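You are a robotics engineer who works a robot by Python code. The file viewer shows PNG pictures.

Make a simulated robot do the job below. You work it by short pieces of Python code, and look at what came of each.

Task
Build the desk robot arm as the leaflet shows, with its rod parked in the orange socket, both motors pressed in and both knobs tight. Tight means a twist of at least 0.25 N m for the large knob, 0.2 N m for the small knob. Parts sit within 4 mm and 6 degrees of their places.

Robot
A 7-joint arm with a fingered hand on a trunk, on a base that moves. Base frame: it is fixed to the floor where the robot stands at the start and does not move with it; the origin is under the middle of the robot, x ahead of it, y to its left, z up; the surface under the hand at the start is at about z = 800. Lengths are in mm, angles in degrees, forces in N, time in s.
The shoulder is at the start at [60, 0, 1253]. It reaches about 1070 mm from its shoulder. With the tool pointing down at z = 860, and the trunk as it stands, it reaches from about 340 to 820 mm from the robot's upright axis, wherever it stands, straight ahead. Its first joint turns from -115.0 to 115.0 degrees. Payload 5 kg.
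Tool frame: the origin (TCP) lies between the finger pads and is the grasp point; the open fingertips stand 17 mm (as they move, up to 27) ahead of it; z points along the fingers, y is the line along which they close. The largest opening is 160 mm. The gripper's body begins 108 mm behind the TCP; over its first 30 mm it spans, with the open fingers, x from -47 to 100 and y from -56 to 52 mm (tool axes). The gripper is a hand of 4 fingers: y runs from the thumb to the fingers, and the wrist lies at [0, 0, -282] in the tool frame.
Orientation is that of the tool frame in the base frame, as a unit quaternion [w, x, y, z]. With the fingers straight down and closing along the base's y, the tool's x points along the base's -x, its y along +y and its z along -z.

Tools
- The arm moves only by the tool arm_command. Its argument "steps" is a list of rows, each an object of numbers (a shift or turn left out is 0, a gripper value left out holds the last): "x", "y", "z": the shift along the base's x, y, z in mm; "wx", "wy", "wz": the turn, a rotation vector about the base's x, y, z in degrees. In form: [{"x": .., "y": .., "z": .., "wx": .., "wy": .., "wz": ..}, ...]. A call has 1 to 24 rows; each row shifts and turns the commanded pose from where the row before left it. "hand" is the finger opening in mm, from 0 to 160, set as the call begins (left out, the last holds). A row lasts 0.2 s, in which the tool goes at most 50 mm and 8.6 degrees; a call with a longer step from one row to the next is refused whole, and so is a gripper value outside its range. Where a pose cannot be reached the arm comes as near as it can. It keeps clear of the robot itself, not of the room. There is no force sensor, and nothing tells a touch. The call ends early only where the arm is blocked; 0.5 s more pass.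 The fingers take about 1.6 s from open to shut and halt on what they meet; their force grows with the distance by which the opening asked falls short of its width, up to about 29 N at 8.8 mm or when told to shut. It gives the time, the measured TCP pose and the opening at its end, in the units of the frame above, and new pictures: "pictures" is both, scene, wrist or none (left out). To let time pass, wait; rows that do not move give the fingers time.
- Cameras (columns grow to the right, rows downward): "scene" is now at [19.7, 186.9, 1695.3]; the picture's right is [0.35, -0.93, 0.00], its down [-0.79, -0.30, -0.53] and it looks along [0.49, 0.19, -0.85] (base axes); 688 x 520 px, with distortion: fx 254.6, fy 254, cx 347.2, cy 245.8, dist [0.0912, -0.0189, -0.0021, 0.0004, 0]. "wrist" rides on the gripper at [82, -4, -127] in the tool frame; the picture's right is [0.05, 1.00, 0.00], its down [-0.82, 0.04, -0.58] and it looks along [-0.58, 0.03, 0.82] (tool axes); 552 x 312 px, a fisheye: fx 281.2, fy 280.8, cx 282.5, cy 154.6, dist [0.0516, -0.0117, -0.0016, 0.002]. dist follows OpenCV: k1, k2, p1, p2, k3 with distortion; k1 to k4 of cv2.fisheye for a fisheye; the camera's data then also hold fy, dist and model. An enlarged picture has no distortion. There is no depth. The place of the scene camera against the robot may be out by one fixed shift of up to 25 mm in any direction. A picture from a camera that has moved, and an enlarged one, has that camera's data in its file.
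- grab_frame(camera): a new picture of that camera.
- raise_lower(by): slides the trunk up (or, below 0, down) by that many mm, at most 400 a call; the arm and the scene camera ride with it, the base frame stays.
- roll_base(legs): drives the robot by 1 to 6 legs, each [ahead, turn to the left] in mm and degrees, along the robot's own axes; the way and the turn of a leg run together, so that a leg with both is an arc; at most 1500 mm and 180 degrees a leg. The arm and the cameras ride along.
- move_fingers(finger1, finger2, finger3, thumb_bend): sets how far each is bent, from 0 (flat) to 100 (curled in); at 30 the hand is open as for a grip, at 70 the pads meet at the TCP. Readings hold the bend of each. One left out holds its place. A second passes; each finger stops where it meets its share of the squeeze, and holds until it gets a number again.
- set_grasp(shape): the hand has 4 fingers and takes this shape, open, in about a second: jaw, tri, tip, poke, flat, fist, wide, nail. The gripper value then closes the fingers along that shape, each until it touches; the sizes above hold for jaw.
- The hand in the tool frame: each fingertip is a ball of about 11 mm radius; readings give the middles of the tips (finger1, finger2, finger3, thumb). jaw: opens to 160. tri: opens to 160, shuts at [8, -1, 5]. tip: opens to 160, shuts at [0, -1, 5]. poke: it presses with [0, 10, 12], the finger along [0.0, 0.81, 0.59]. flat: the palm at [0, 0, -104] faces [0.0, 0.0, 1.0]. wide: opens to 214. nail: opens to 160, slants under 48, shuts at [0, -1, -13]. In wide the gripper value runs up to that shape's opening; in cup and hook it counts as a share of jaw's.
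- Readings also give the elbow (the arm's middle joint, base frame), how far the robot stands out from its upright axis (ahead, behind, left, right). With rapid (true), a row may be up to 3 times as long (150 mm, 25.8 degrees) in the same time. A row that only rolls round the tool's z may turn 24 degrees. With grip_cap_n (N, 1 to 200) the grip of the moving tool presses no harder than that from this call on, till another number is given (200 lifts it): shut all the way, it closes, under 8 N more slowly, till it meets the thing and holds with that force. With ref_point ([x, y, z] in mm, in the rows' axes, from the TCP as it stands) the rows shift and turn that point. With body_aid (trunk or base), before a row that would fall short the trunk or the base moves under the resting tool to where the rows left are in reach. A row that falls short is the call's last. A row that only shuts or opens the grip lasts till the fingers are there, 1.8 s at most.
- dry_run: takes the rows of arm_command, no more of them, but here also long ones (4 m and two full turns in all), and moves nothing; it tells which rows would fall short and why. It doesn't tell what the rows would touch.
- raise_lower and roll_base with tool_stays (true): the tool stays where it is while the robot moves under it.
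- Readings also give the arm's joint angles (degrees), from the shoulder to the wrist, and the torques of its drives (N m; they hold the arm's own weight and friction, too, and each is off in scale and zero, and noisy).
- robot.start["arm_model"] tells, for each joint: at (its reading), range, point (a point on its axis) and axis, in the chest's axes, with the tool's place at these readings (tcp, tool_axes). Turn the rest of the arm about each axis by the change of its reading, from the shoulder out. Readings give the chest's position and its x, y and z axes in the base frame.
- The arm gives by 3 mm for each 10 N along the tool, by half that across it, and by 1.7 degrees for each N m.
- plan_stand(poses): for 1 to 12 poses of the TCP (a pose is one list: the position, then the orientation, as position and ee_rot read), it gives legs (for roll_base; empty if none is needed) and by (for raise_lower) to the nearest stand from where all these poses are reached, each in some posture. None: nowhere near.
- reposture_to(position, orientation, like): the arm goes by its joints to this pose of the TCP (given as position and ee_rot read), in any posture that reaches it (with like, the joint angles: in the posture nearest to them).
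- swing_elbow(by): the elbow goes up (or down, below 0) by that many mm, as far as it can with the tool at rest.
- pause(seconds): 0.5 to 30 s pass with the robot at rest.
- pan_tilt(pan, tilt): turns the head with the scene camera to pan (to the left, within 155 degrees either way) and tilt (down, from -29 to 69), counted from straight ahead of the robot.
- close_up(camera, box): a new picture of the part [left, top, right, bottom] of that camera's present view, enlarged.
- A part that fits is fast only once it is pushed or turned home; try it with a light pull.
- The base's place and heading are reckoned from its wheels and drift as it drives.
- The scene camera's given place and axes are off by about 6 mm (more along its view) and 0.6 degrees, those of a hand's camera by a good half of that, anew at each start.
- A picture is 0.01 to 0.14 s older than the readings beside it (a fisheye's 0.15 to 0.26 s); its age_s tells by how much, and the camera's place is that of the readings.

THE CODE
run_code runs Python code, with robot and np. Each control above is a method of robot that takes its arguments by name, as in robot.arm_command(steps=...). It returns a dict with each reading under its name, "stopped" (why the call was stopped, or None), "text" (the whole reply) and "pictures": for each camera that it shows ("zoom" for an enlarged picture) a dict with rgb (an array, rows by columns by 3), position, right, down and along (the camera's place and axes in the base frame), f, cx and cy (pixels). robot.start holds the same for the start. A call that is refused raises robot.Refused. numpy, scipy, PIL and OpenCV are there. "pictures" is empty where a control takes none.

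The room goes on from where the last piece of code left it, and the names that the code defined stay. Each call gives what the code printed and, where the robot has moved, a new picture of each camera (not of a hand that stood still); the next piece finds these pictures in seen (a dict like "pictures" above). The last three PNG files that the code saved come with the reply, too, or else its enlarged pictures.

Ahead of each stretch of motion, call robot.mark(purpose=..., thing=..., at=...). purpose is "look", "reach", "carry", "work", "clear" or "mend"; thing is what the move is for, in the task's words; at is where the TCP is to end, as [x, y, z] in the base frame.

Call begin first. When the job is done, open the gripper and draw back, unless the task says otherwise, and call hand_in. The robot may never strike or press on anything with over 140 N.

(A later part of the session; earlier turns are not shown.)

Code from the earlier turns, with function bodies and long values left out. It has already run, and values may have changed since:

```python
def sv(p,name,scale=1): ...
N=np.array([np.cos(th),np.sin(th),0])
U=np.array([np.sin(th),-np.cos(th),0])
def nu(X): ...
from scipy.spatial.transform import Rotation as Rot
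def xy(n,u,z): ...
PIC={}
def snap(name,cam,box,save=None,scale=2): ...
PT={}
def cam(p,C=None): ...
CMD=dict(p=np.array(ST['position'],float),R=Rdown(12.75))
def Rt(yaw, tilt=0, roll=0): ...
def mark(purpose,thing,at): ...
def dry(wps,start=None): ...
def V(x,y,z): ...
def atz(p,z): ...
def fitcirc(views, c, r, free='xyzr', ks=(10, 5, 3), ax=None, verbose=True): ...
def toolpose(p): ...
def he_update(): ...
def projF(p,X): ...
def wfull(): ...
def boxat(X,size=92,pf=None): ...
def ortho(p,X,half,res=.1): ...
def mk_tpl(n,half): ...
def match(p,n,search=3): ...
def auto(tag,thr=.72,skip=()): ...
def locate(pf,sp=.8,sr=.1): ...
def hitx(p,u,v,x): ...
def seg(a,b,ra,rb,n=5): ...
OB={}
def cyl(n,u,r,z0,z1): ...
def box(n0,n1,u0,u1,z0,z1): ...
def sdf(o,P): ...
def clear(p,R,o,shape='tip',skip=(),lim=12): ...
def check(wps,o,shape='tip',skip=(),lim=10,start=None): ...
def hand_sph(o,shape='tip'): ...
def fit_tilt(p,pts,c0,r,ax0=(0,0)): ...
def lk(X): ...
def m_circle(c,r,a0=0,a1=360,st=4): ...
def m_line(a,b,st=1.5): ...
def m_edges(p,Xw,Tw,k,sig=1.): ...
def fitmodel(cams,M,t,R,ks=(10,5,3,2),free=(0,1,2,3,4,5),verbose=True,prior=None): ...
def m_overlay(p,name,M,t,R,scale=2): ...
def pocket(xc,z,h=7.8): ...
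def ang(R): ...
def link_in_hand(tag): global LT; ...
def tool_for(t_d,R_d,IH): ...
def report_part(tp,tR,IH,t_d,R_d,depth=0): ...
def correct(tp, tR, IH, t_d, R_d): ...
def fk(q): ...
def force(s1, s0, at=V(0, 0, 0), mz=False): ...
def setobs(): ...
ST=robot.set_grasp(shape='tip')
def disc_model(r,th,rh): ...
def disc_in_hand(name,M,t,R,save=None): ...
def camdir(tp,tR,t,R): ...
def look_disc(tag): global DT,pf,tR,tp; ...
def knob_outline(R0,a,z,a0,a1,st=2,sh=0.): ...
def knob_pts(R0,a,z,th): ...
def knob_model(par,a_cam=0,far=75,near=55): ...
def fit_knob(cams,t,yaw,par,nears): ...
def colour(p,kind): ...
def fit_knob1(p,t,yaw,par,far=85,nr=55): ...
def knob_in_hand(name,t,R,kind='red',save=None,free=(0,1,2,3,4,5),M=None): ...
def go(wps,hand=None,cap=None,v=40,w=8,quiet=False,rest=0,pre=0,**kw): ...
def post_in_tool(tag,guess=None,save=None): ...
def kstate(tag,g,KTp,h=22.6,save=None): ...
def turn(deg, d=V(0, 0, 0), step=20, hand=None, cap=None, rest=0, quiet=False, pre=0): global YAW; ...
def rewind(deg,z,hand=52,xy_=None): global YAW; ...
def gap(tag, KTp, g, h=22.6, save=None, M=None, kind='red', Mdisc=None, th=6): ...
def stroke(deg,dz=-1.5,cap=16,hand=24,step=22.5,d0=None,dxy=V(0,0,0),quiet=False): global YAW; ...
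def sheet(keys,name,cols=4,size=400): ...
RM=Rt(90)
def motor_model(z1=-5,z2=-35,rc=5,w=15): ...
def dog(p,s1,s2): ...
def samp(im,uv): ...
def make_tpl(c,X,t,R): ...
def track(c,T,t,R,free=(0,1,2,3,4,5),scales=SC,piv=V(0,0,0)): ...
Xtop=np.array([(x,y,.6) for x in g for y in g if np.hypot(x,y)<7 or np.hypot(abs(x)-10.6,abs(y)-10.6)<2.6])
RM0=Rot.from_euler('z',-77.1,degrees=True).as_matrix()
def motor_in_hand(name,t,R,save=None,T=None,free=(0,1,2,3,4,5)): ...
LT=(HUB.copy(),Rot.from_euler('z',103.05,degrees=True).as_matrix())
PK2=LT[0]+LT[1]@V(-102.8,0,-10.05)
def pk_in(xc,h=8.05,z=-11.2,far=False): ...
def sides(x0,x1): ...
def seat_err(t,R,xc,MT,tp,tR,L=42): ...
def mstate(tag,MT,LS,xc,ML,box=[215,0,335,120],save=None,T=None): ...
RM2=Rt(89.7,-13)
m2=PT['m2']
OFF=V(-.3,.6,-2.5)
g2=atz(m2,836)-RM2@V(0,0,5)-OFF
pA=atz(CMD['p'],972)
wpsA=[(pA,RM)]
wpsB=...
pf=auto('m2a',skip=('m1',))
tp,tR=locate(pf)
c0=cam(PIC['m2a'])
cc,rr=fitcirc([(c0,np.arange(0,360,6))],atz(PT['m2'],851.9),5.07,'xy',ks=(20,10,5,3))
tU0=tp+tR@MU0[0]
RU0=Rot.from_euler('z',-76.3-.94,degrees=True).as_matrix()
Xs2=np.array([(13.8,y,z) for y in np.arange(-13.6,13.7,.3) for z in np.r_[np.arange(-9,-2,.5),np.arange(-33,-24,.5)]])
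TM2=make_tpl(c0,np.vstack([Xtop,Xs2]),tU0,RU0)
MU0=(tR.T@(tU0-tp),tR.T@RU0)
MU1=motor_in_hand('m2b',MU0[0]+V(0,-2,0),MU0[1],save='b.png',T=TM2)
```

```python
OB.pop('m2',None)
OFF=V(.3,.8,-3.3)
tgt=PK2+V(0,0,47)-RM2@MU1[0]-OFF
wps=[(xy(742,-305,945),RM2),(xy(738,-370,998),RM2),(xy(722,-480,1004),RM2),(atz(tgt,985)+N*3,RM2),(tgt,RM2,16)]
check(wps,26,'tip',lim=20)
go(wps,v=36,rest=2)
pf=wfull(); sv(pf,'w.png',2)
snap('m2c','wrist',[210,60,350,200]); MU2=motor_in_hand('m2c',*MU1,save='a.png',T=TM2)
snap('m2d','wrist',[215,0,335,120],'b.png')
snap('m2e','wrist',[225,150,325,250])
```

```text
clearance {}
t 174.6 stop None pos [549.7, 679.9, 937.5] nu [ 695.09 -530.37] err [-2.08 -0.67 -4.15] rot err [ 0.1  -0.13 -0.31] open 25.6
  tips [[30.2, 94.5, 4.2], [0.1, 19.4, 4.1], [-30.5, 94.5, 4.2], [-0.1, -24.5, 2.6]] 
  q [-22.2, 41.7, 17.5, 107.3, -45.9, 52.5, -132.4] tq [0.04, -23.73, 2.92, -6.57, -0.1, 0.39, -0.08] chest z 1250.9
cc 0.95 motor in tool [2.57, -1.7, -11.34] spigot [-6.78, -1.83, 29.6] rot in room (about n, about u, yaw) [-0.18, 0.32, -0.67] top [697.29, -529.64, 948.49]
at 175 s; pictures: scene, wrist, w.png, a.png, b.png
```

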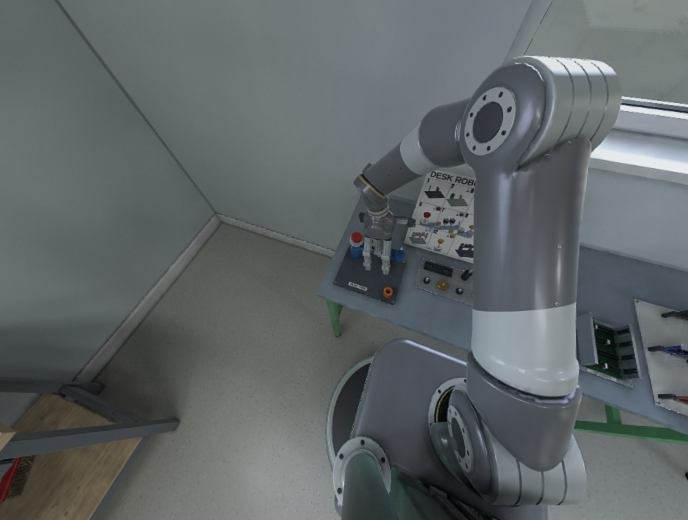

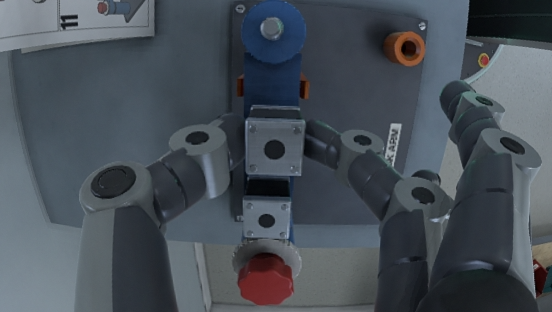

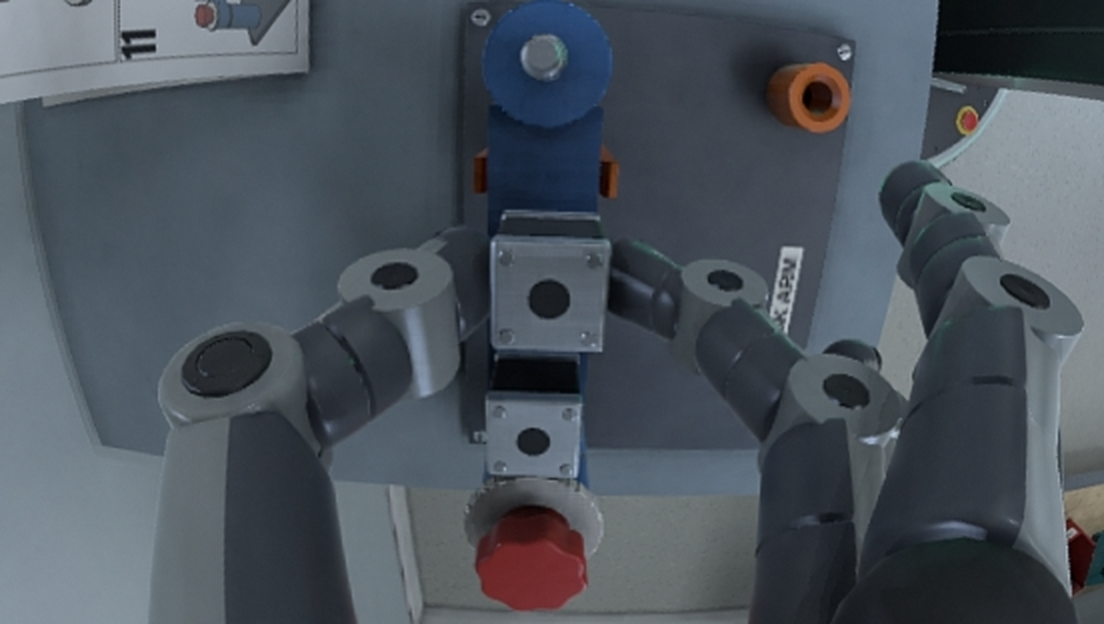

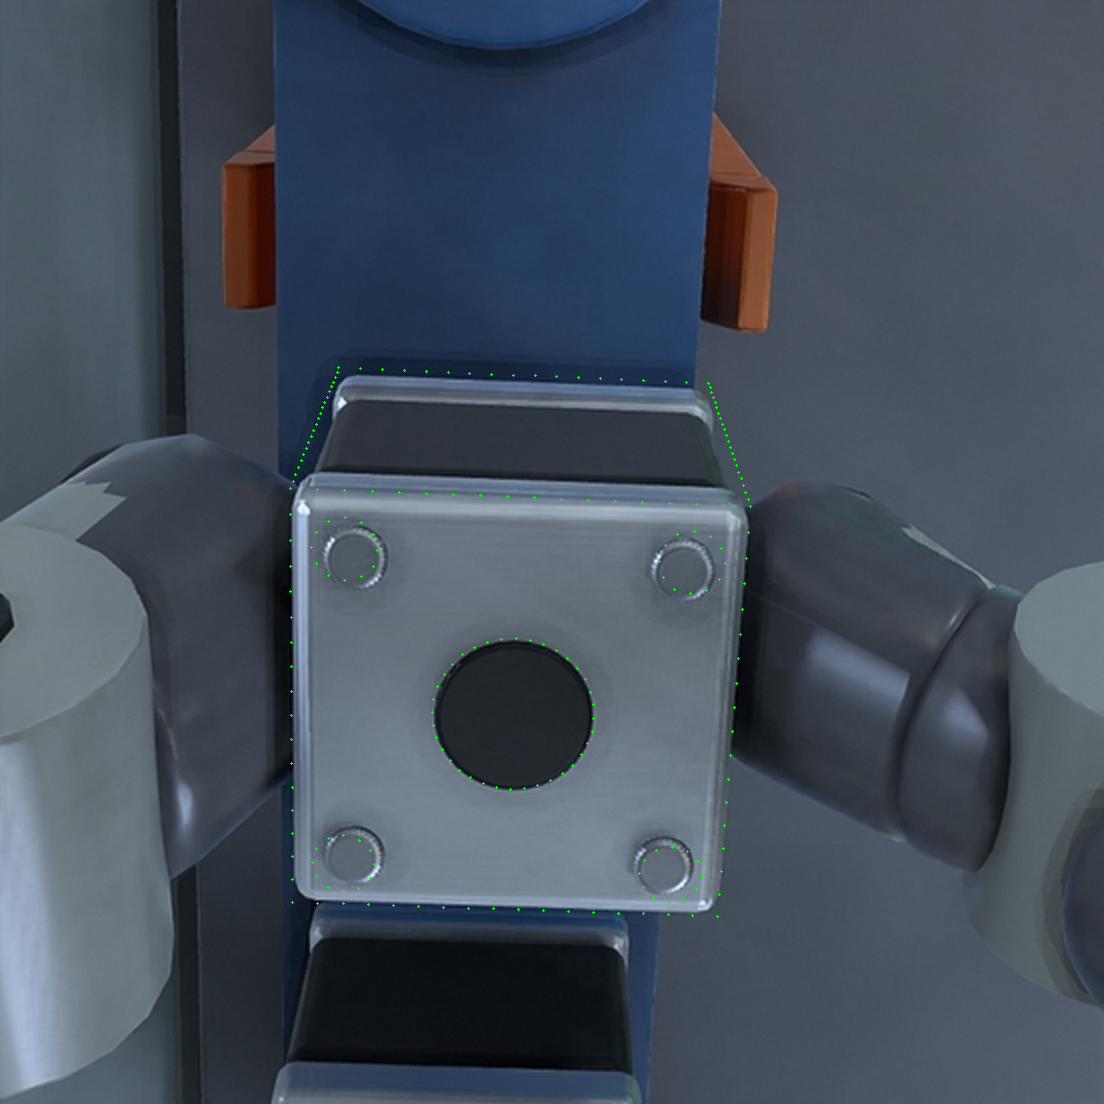

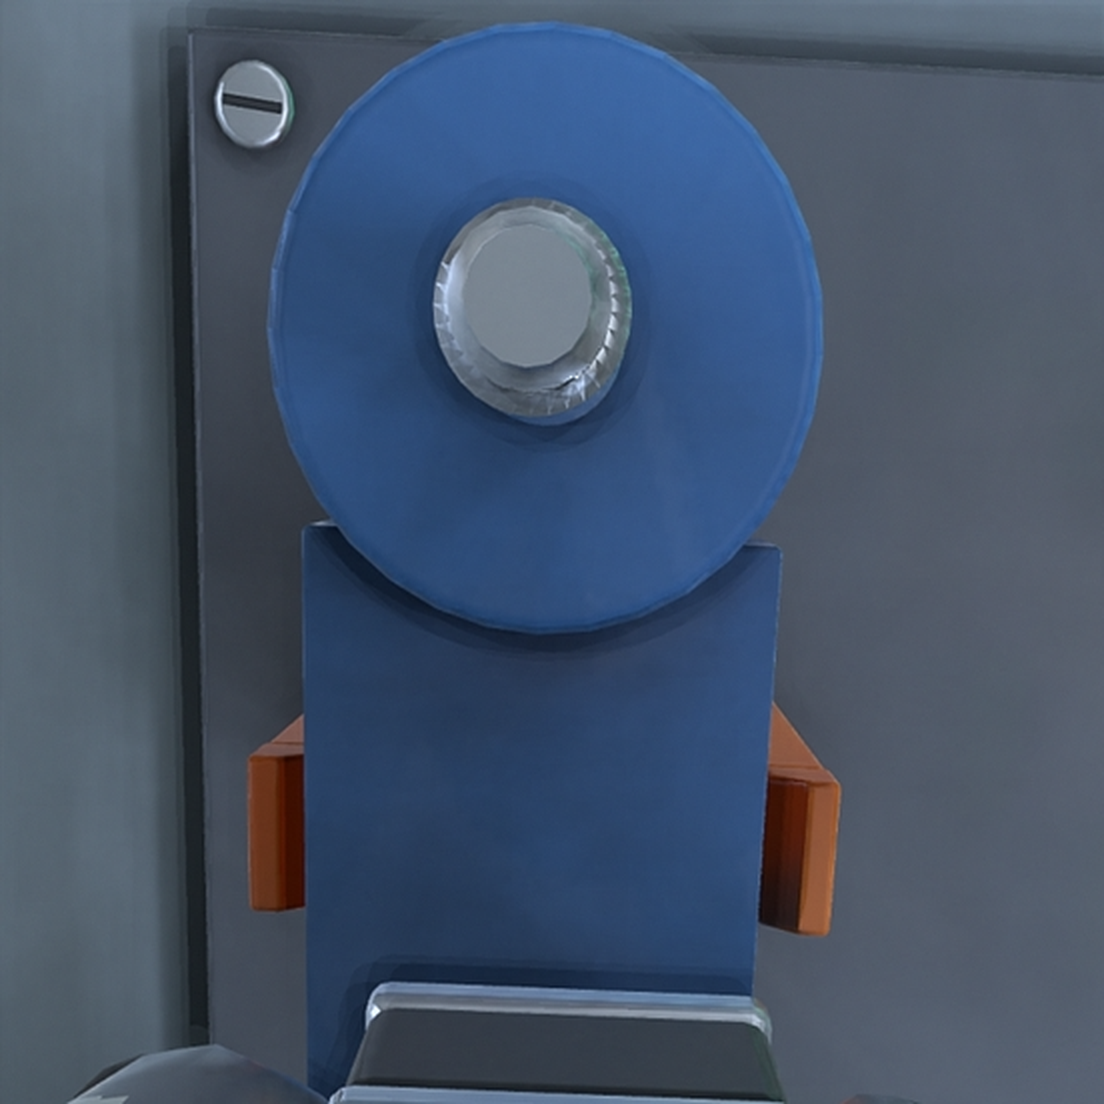

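```python
MS2=np.vstack(sides(-144,-118))
MC1=m_circle((-54.87,0,-10.05+33.73+.6),5.07,0,360,6)
def link2(tag,LS,save=None,pre=None):
    if pre is None: snap(tag+'l','wrist',[215,0,335,120]); snap(tag+'m','wrist',[225,150,325,250]); pre=(tag+'l',tag+'m')
    c=cam(PIC[pre[0]]); ce=cam(PIC[pre[1]]); cb=colour(c,'blue')
    t,R=fitmodel([cb],MS2,*LS,ks=(50,20,8,4),free=(0,2,5),verbose=False)
    t,R=fitmodel([ce],MC1,t,R,ks=(24,12,6,3),free=(0,1),verbose=False)
    t,R=fitmodel([cb,ce],np.vstack([MS2,MC1]),t,R,ks=(12,6,3),free=(0,1,2,5))
    if save: m_overlay(c,'l'+save,np.vstack([MS2,m_circle((-160,0,0),18)]),t,R); m_overlay(ce,save,MC1,t,R)
    return t,R
tp,tR=toolpose(PIC['m2c'])
LS2=link2('m2c',LT,save='a.png',pre=('m2d','m2e'))
d,e=seat_err(*LS2,-102.8,MU2,tp,tR)
cb_,rb_=fitcirc([(colour(cam(PIC['m2d']),'blue'),np.arange(-60,181,3.)-30)],LS2[0]+LS2[1]@V(-160,0,-1),20,'xyr',ks=(30,12,5,3))
print('boss in link',LS2[1].T@(cb_-LS2[0]))
```

```text
fit med 0.28 n 94 t [531.44, 782.22, 913.25] rot [0.0, 0.0, 103.13]
spigot - pocket (n,u,z) [-3.02, 1.8, 3.3] top [-3.26, 1.67, 45.3] rot (n,u,z) [-0.18, 0.32, -0.09]
circle [567.71, 626.54, 912.25] nu [699.95, -474.26] r 18.00 med res 0.20 n 81
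boss in link [-159.9    0.    -1. ]
at 175 s; pictures: la.png, a.png
```

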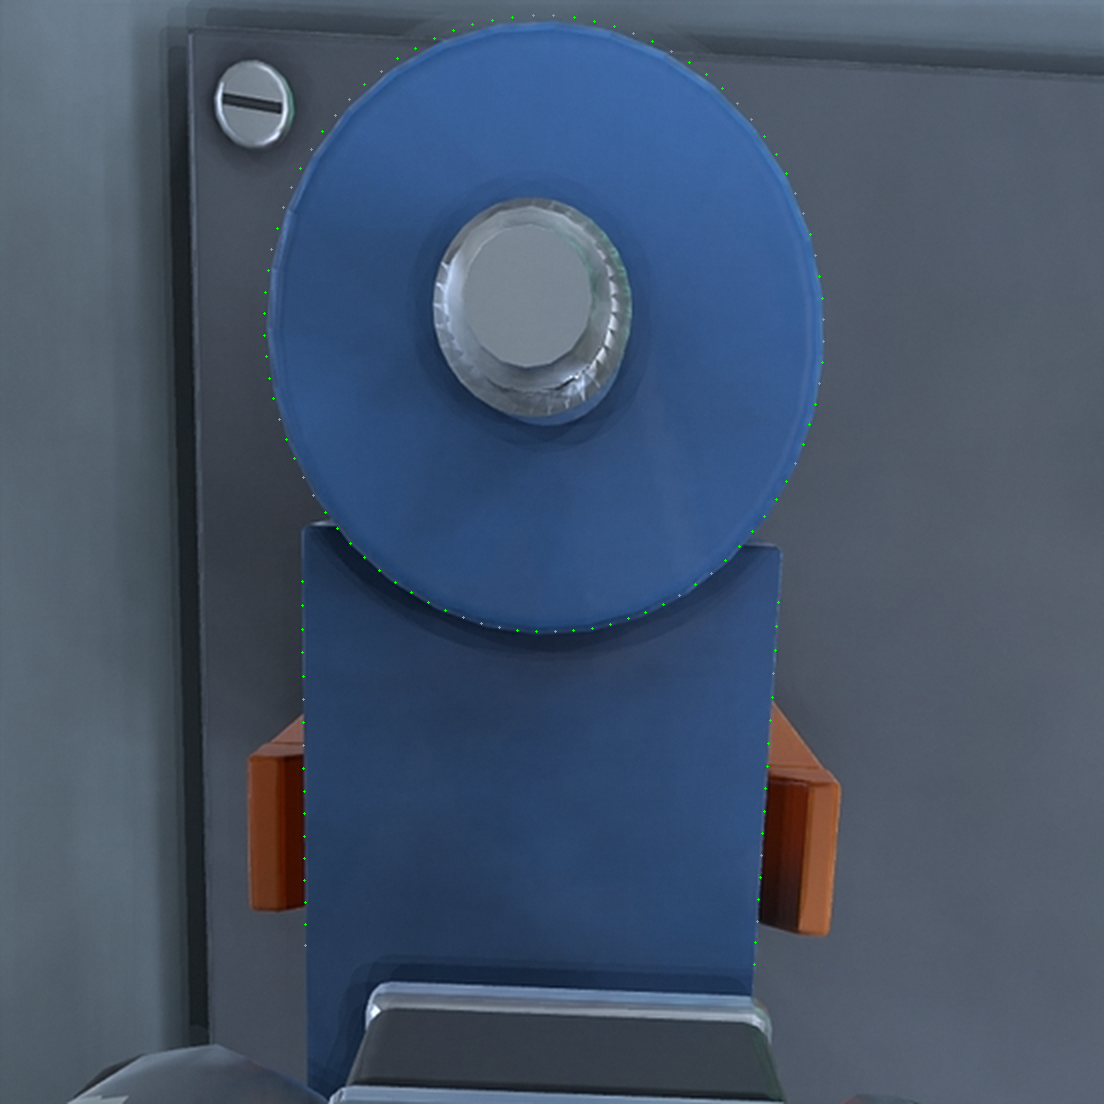

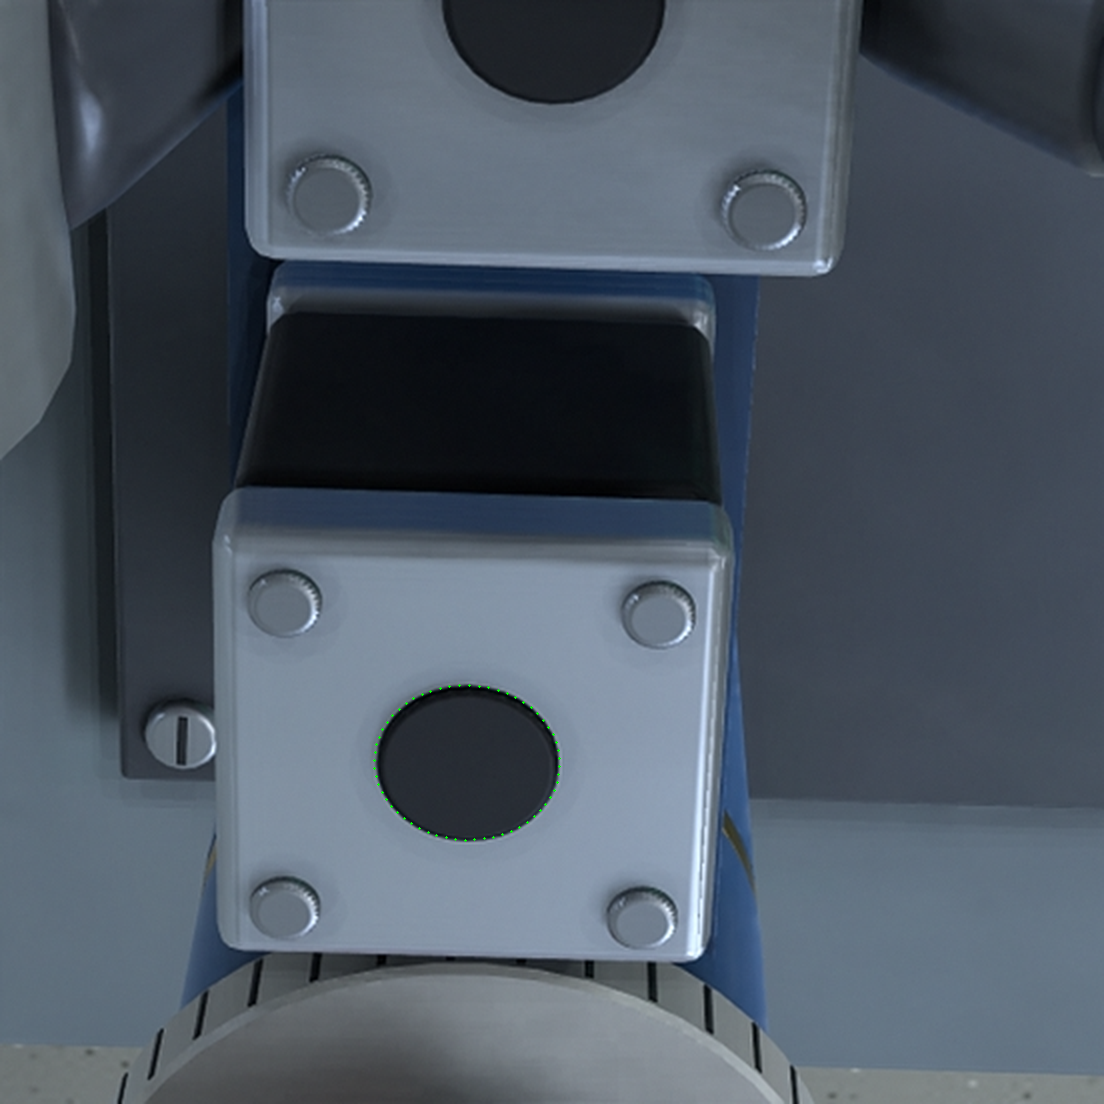

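```python
pf=wfull(); snap('sockA','wrist',boxat(PT['sock'],70,pf)); LSsock=LS2
go([(CMD['p']+N*3.0-U*1.8+V(0,0,-1.5),RM2)],v=2,rest=2)
S5=dict(ST)
def m2state(tag,MU,LS,save=None):
    snap(tag,'wrist',[210,60,350,200]); MU=motor_in_hand(tag,*MU,T=TM2,save=save)
    tp,tR=toolpose(PIC[tag]); LS=link2(tag,LS); d,e=seat_err(*LS,-102.8,MU,tp,tR); return MU,LS,d
MU3,LS2,d=m2state('m2f',MU2,LS2,save='a.png')
```

```text
t 175.5 stop None pos [553.9, 684.1, 937.2] nu [ 700.16 -533.45] err [-0.37  1.08 -2.95] rot err [ 0.1  -0.13 -0.31] open 25.6
  tips [[30.2, 94.5, 4.2], [0.1, 19.4, 4.1], [-30.5, 94.5, 4.2], [-0.1, -24.5, 2.6]] 
  q [-22.2, 42.2, 17.5, 106.3, -46.0, 53.0, -132.9] tq [-0.23, -23.46, 2.76, -6.08, -0.19, 0.22, 0.02] chest z 1250.9
cc 0.94 motor in tool [2.56, -1.7, -11.33] spigot [-6.78, -1.83, 29.62] rot in room (about n, about u, yaw) [-0.04, 0.31, -0.64] top [700.75, -533.47, 949.12]
fit med 0.32 n 94 t [529.7, 783.54, 914.12] rot [0.0, 0.0, 103.16]
spigot - pocket (n,u,z) [1.73, -0.44, 3.05] top [1.51, -0.47, 45.05] rot (n,u,z) [-0.04, 0.31, -0.11]
at 176 s; pictures: scene, wrist, a.png
```

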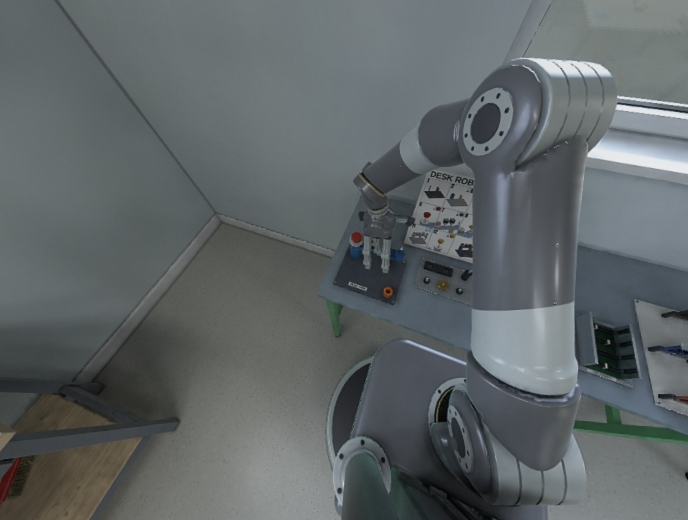

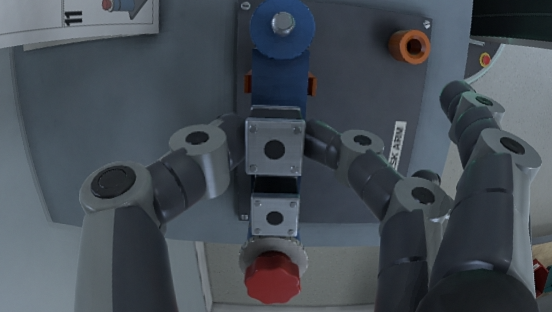

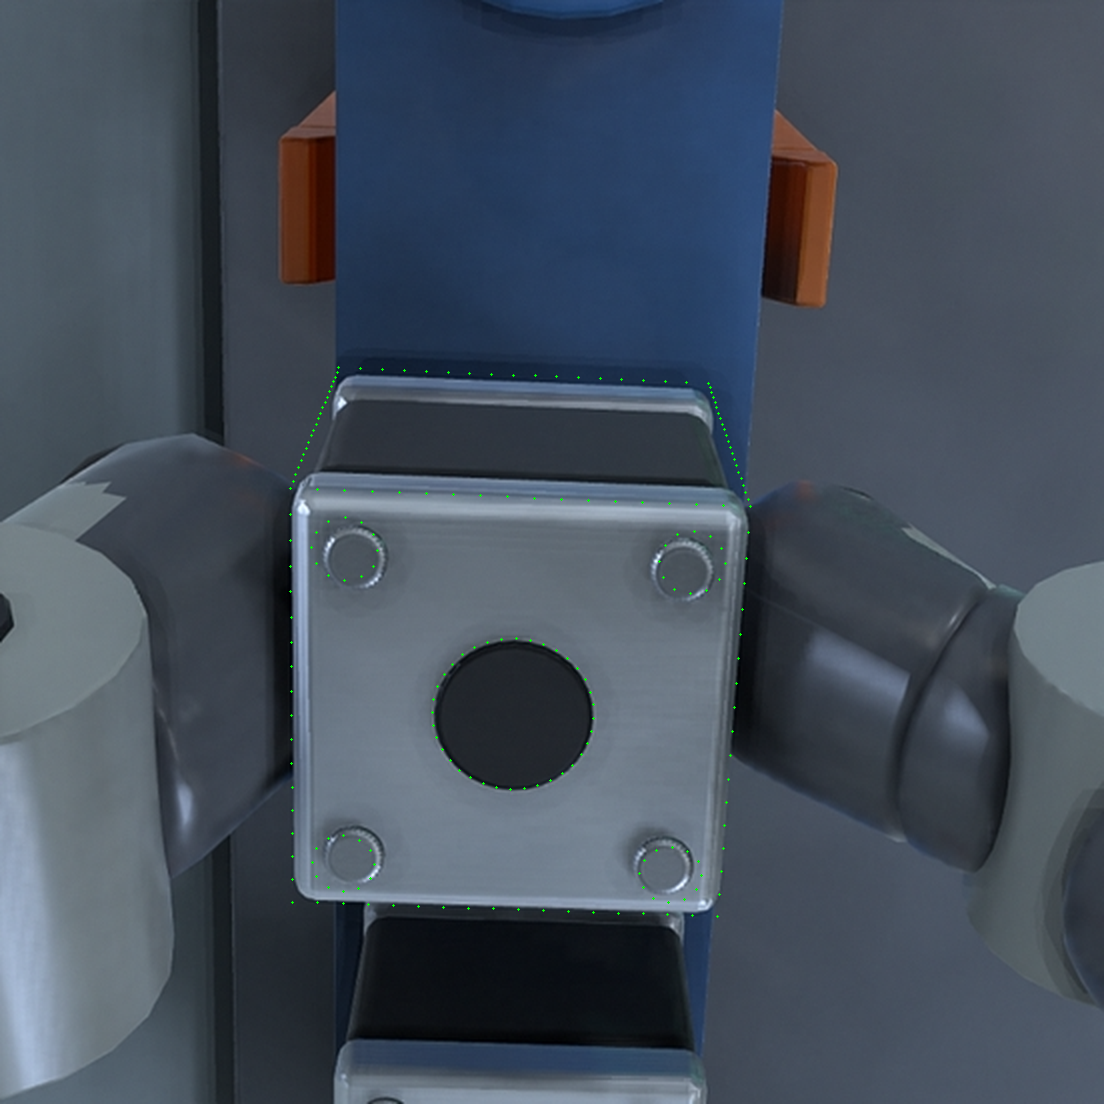

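```python
go([(CMD['p']-N*1.0+U*.2+V(0,0,-1.5),RM2),(CMD['p']-N*1.0+U*.2+V(0,0,-5),RM2)],v=1.8,rest=2)
MU4,LS2,d=m2state('m2g',MU3,LS2,save='a.png'); print(force(ST,S5)[0].round(1))
```

```text
t 176.6 stop None pos [551.4, 683.8, 931.7] nu [ 697.66 -533.75] err [-1.94  1.21 -3.45] rot err [ 0.1  -0.13 -0.31] open 25.6
  tips [[30.2, 94.5, 4.2], [0.1, 19.4, 4.1], [-30.5, 94.5, 4.2], [-0.1, -24.5, 2.6]] 
  q [-22.4, 42.8, 17.4, 106.3, -46.2, 52.4, -132.3] tq [0.17, -23.54, 2.89, -6.44, -0.19, 0.19, -0.06] chest z 1250.9
cc 0.94 motor in tool [2.56, -1.65, -11.38] spigot [-6.73, -1.76, 29.58] rot in room (about n, about u, yaw) [-0.22, 0.21, -0.69] top [699.93, -533.53, 943.09]
fit med 0.33 n 94 t [529.91, 783.55, 913.24] rot [0.0, 0.0, 103.04]
spigot - pocket (n,u,z) [0.86, -0.41, -2.1] top [0.71, -0.57, 39.9] rot (n,u,z) [-0.22, 0.2, -0.03]
[-0.1 -0.2 -0.4]
at 177 s; pictures: scene, wrist, a.png
```

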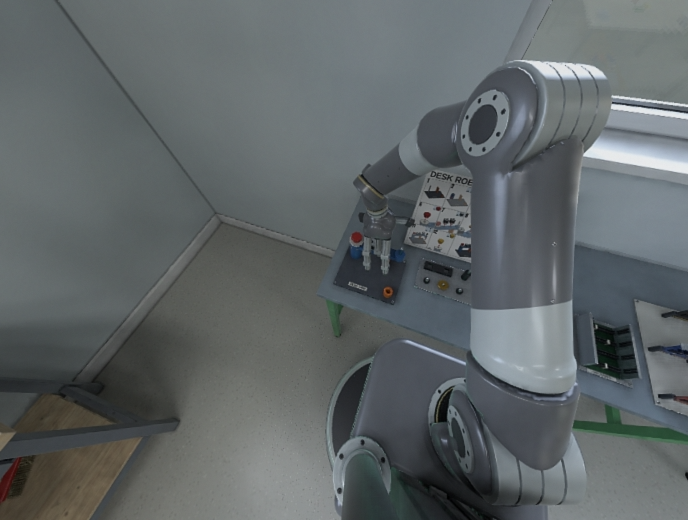

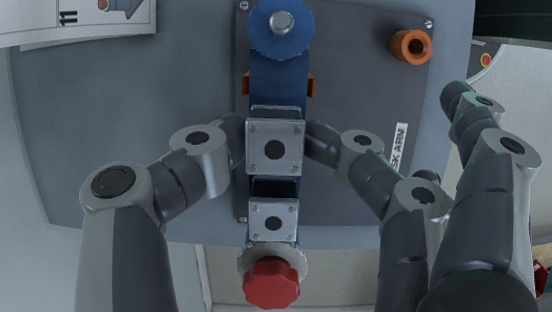

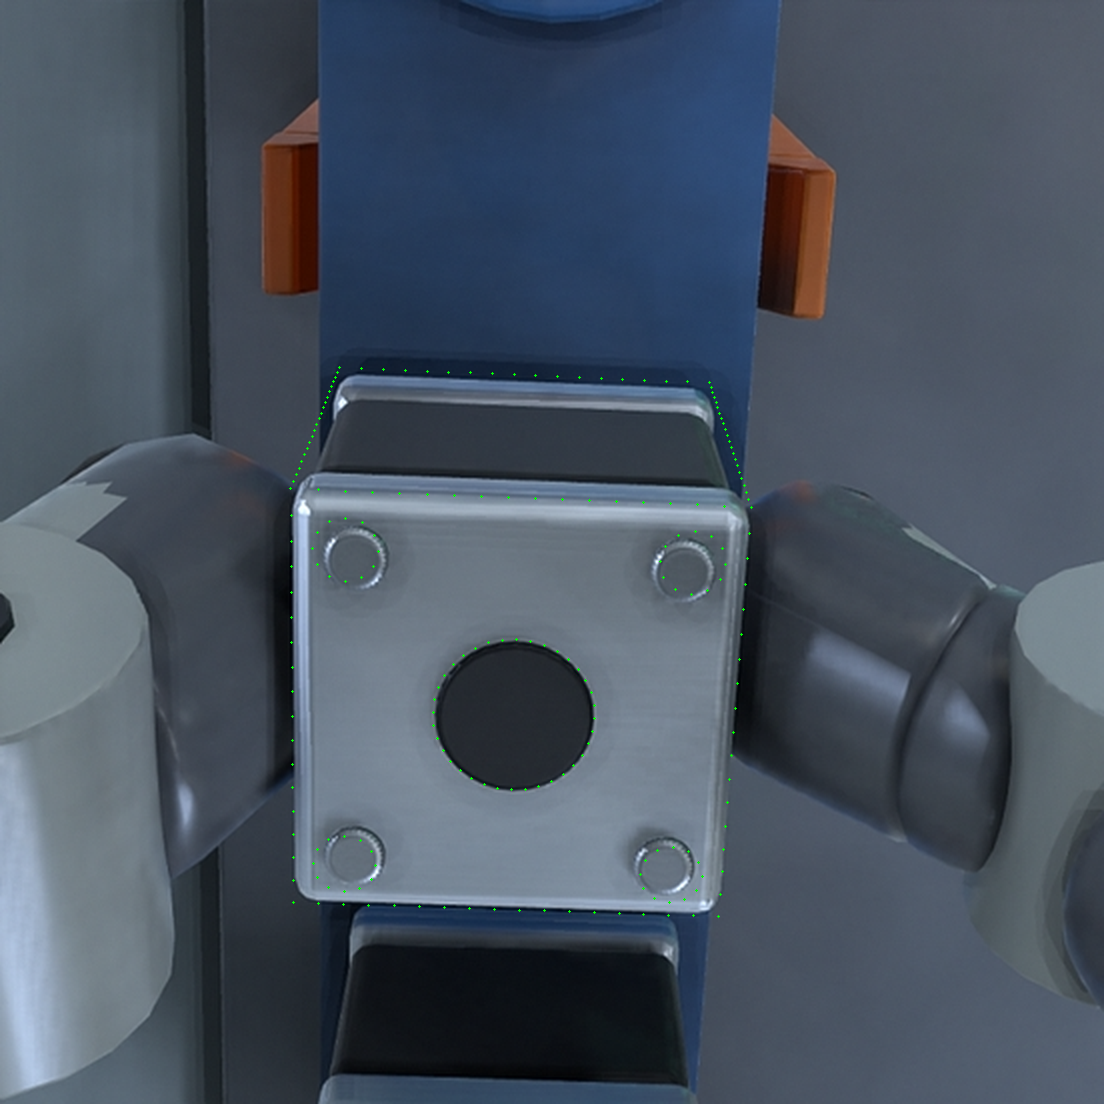

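```python
mark('work','second motor',atz(PK2,924))
go([(CMD['p']-N*.6+U*.3+V(0,0,-1.5),RM2),(CMD['p']-N*.6+U*.3+V(0,0,-8),RM2)],v=2,rest=2)
MU5,LS2,d=m2state('m2h',MU4,LS2,save='a.png'); F=force(ST,S5)[0]; print(F.round(1))
if d[2]<-7.3 and np.hypot(*d[:2])<.8:
    go([(CMD['p']+V(0,0,-8),RM2)],v=2,cap=27,rest=2)
    MU6,LS2,d=m2state('m2i',MU5,LS2,save='a.png'); print(force(ST,S5)[0].round(1))
```

```text
t 178.1 stop None pos [552.1, 683.8, 924.1] nu [ 698.34 -533.59] err [-0.73  1.64 -3.05] rot err [ 0.1  -0.13 -0.31] open 25.6
  tips [[30.2, 94.5, 4.2], [0.1, 19.4, 4.1], [-30.5, 94.5, 4.2], [-0.1, -24.5, 2.6]] 
  q [-22.6, 43.5, 17.1, 106.2, -46.4, 51.7, -131.6] tq [-0.14, -23.37, 3.12, -6.31, -0.06, 0.11, -0.08] chest z 1250.9
cc 0.96 motor in tool [2.57, -1.63, -11.39] spigot [-6.73, -1.72, 29.56] rot in room (about n, about u, yaw) [-0.16, 0.11, -0.73] top [698.86, -533.0, 936.83]
fit med 0.37 n 94 t [529.62, 783.08, 913.84] rot [0.0, 0.0, 102.97]
spigot - pocket (n,u,z) [0.24, -0.3, -8.96] top [0.16, -0.42, 33.04] rot (n,u,z) [-0.16, 0.11, 0.01]
[ 0.2 -0.7  0.1]
t 179.4 stop None pos [552.5, 681.8, 923.5] nu [ 698.26 -531.55] err [-0.33 -0.36  4.35] rot err [ 0.2  -0.21 -0.39] open 25.6
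  tips [[30.7, 93.8, 5.0], [0.1, 19.4, 4.1], [-29.6, 93.4, 4.1], [0.8, -23.1, 2.7]] 
  q [-22.6, 43.9, 17.0, 106.0, -46.5, 51.6, -131.5] tq [-1.05, -15.17, 2.85, -4.22, 0.27, -1.26, -0.05] chest z 1251.5
cc 0.95 motor in tool [2.85, -1.01, -12.57] spigot [-6.5, -0.86, 28.38] rot in room (about n, about u, yaw) [-0.05, 0.02, -0.72] top [699.36, -533.4, 936.67]
fit med 0.40 n 94 t [529.99, 783.93, 913.59] rot [0.0, 0.0, 103.04]
spigot - pocket (n,u,z) [-0.01, -0.05, -8.87] top [-0.02, -0.09, 33.13] rot (n,u,z) [-0.05, 0.02, -0.05]
[-0.8 -3.2 18.2]
at 179 s; pictures: scene, wrist, a.png
```

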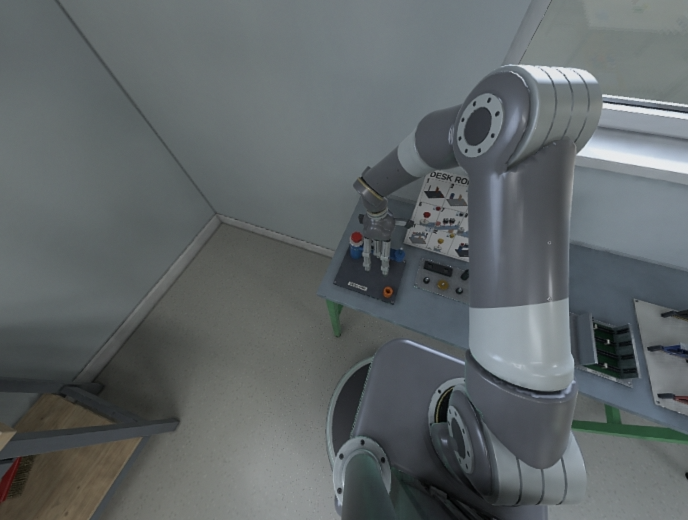

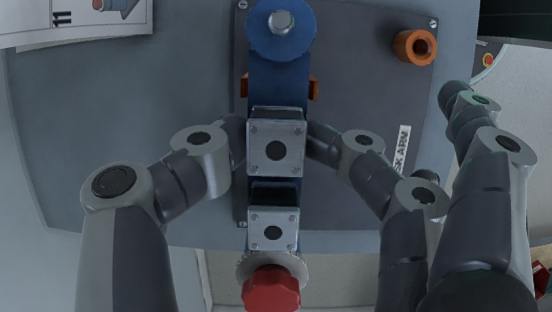

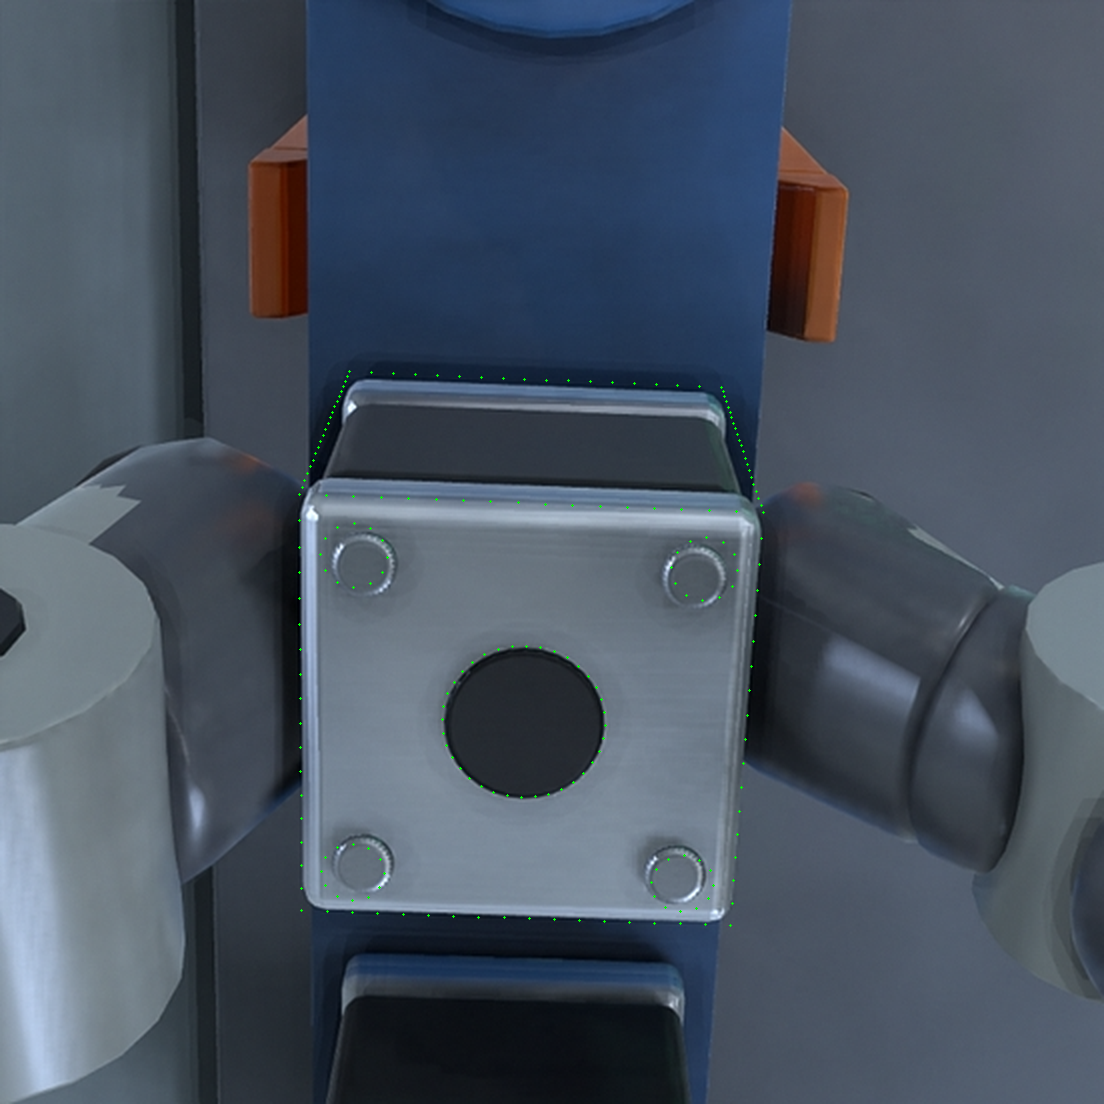

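```python
go([(CMD['p']+V(0,0,11.3),RM2)],v=3.8,rest=2)
MU7,LS2,d=m2state('m2j',MU6,LS2,save='a.png'); print(force(ST,S5)[0].round(1))
```

```text
t 180.5 stop None pos [551.2, 682.9, 924.5] nu [ 697.25 -532.93] err [-1.63  0.74 -5.95] rot err [ 0.08  0.03 -0.32] open 24.7
  tips [[30.7, 93.8, 5.0], [0.1, 19.4, 4.1], [-29.6, 93.4, 4.1], [0.7, -23.4, 3.1]] 
  q [-22.4, 43.5, 17.2, 106.3, -46.4, 51.8, -131.8] tq [-0.31, -24.81, 2.86, -6.97, -0.32, 0.22, 0.03] chest z 1252.9
cc 0.95 motor in tool [2.57, -1.31, -11.18] spigot [-6.79, -1.34, 29.77] rot in room (about n, about u, yaw) [-0.12, 0.01, -0.62] top [699.68, -532.34, 935.99]
fit med 0.35 n 94 t [530.42, 782.87, 912.96] rot [0.0, 0.0, 103.12]
spigot - pocket (n,u,z) [0.0, -0.08, -8.92] top [-0.01, -0.16, 33.08] rot (n,u,z) [-0.12, 0.01, -0.03]
[-0.5 -0.3 -2.6]
at 181 s; pictures: scene, wrist, a.png
```

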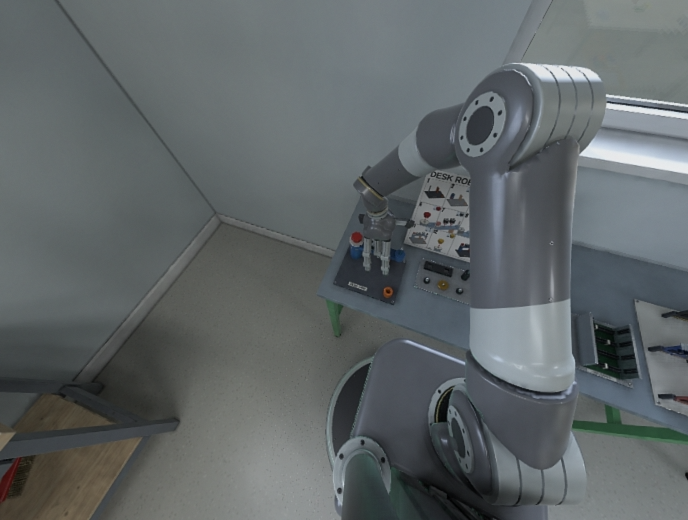

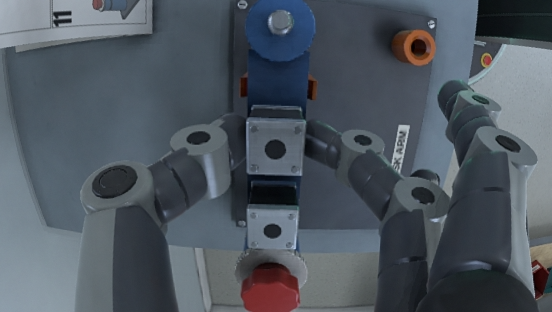

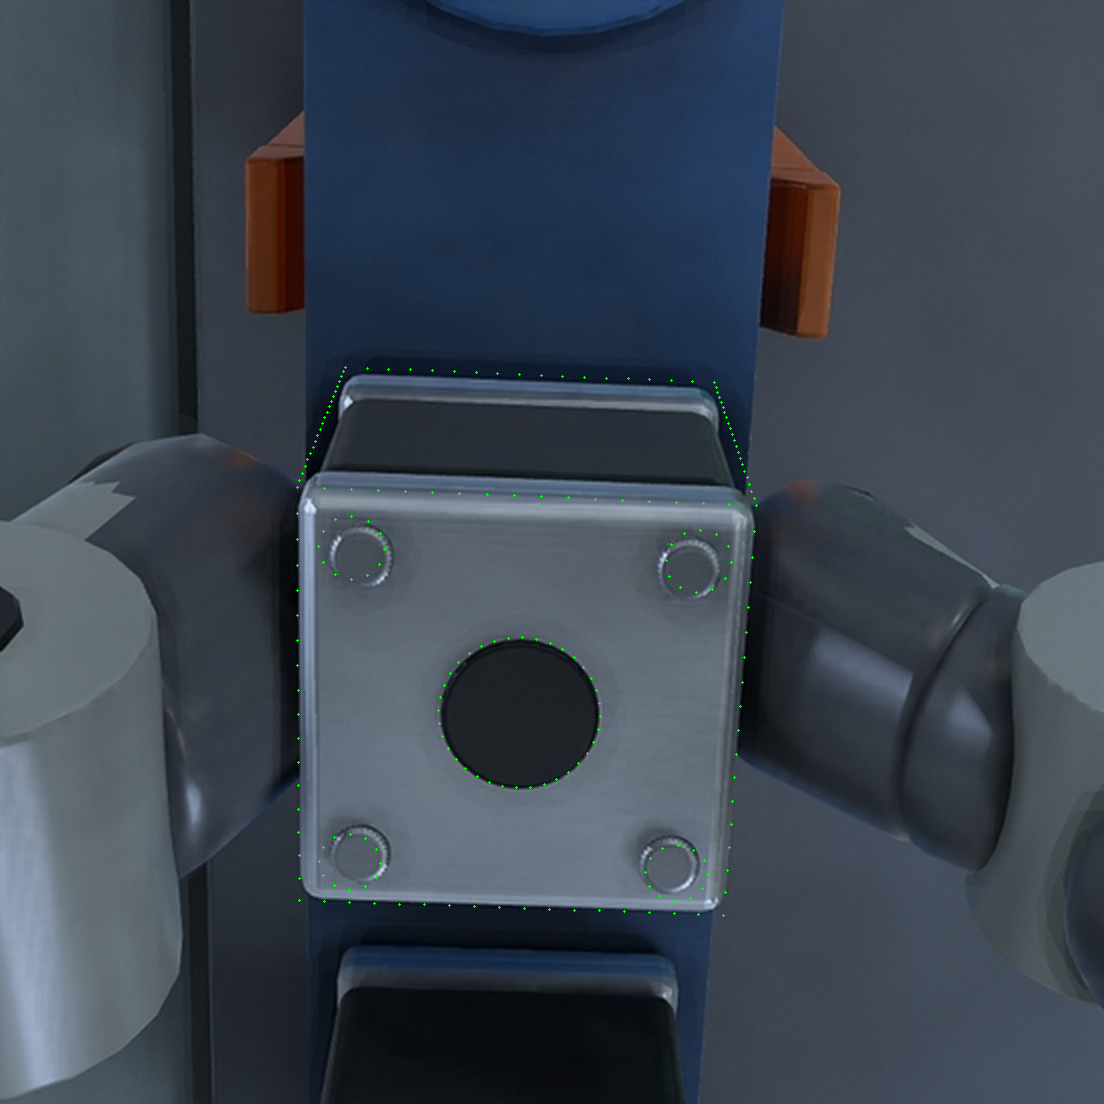

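```python
OB['m2']=('b',685,714,-545.5,-517,903,938)
OB['peg2']=('c',681.09,-297.74,5,807,822)
W2=atz(PT['peg2'],818.5)
for tilt in (0,8,-8):
  for yaw in list(range(-40,41,5))+[50,60,70,80,90,100]:
    R=Rt(yaw,tilt); p=W2-R@V(0,0,5.3); worst={}
    for dz in (0,15,40,80):
        for o in (46,35):
            for k,dd in clear(p+V(0,0,dz),R,o,'tip',('tray','table','brassS','peg2','peg2s'),14).items():
                worst[k]=min(worst.get(k,99),dd)
    m=min(worst.values()) if worst else 14
    if m>2: print(tilt,yaw,m,sorted(worst.items(),key=lambda a:a[1])[:4])
```

```text
0 20 4.2 [(('f2', 'peg1s'), 4.2), (('thumb', 'peg3s'), 4.9), (('f2', 'peg1'), 5.1), (('thumb', 'peg3'), 6.9)]
0 25 7.1 [(('f2', 'peg1s'), 7.1), (('thumb', 'peg3s'), 7.4), (('f2', 'peg1'), 8.7), (('thumb', 'rodhead'), 9.3)]
0 30 5.6 [(('thumb', 'rodhead'), 5.6), (('thumb', 'rod'), 9.8), (('thumb', 'peg3s'), 10.1), (('f2', 'peg1s'), 10.1)]
0 35 3.1 [(('thumb', 'rodhead'), 3.1), (('thumb', 'rod'), 7.1), (('thumb', 'block'), 9.0), (('thumb', 'holder'), 12.0)]
0 40 2.1 [(('thumb', 'rodhead'), 2.1), (('thumb', 'rod'), 6.0), (('thumb', 'block'), 6.2), (('thumb', 'holder'), 11.4)]
8 15 2.2 [(('thumb', 'peg3s'), 2.2), (('f2', 'peg1s'), 2.2), (('f2', 'peg1'), 2.8), (('thumb', 'peg3'), 3.2)]
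8 20 4.3 [(('thumb', 'peg3s'), 4.3), (('f2', 'peg1s'), 4.7), (('thumb', 'peg3'), 5.5), (('f2', 'peg1'), 6.1)]
8 25 6.7 [(('thumb', 'peg3s'), 6.7), (('f2', 'peg1s'), 7.5), (('thumb', 'peg3'), 8.3), (('f2', 'peg1'), 9.7)]
8 30 9.5 [(('thumb', 'peg3s'), 9.5), (('f2', 'peg1s'), 10.6), (('thumb', 'rodhead'), 10.7), (('thumb', 'peg3'), 11.4)]
8 35 6.5 [(('thumb', 'rodhead'), 6.5), (('thumb', 'block'), 9.1), (('thumb', 'rod'), 10.9), (('thumb', 'peg3s'), 12.5)]
8 40 3.3 [(('thumb', 'rodhead'), 3.3), (('thumb', 'block'), 6.3), (('thumb', 'rod'), 7.6), (('thumb', 'holder'), 11.8)]
-8 20 3.3 [(('f2', 'peg1s'), 3.3), (('f2', 'peg1'), 3.7), (('thumb', 'peg3s'), 5.0), (('thumb', 'rodhead'), 7.1)]
-8 25 3.8 [(('thumb', 'rodhead'), 3.8), (('f2', 'peg1s'), 6.2), (('f2', 'peg1'), 7.4), (('thumb', 'peg3s'), 7.5)]
-8 40 2.8 [(('thumb', 'rodhead'), 2.8), (('thumb', 'block'), 5.7), (('thumb', 'rod'), 7.0), (('thumb', 'holder'), 11.5)]
at 181 s; pictures: none, as the robot has not moved
```

```python
RW=Rt(29,6); OFF=V(0,.6,-3.3)
gw=W2-RW@V(0,0,5.3)
pA=atz(CMD['p'],976)
wpsA=[(pA,RM2)]
wpsB=[(xy(690,-500,1000),Rt(78,-9)),(xy(678,-400,990),Rt(50,0)),(atz(gw,925)-N*6-U*12,Rt(31,6)),(gw+V(0,0,50)-OFF,RW),(gw+V(0,0,13)-OFF,RW,16)]
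check(wpsA,46,'tip',lim=10)
check(wpsB,46,'tip',lim=15,start=wpsA[0])
mark('clear','second motor',pA)
go(wpsA,hand=47,v=22,pre=1,quiet=True)
mark('reach','small brass washer',gw)
go(wpsB,v=40,rest=2)
pf=wfull(); sv(pf,'w.png',2)
pf=auto('w2h',skip=('m1','m2')); tp,tR=locate(pf)
snap('bw1','wrist',boxat(W2,110,pf),'a.png')
```

```text
clearance {('thumb', 'm2'): (7.7, [699.0, -532.0, 936.0]), ('f2', 'm2'): (9.3, [699.0, -532.0, 936.0])}
clearance {('thumb', 'rodhead'): (9.2, [680.0, -297.0, 876.0]), ('thumb', 'rod'): (14.7, [680.0, -297.0, 876.0]), ('f2', 'brassS'): (10.0, [680.0, -297.0, 840.0]), ('thumb', 'brassS'): (11.5, [680.0, -297.0, 840.0])}
t 185.9 stop None pos [589.9, 449.6, 835.9] nu [ 679.6 -297.1] err [-0.89 -0.   -4.17] rot err [ 0.12  0.02 -0.31] open 47.5
  tips [[30.3, 124.8, -15.0], [-0.1, 34.5, 6.2], [-29.9, 123.6, -15.1], [0.0, -36.9, 3.9]] 
  q [4.6, 44.7, 5.0, 128.6, -17.4, 2.0, -104.6] tq [-0.58, -19.84, 1.27, -2.86, 0.13, -0.29, 0.07] chest z 1253.0
w2h [('peg3', 0.8)]
locate [0.49, 0.46, 0.31, -0.0, -0.0, 0.01] rms 0.06 tool [589.8 450.2 836.4] tool-cmd [-1.   0.6 -3.7] rot [-0.07, 0.03, -0.27]
at 186 s; pictures: scene, wrist, w.png, a.png
```

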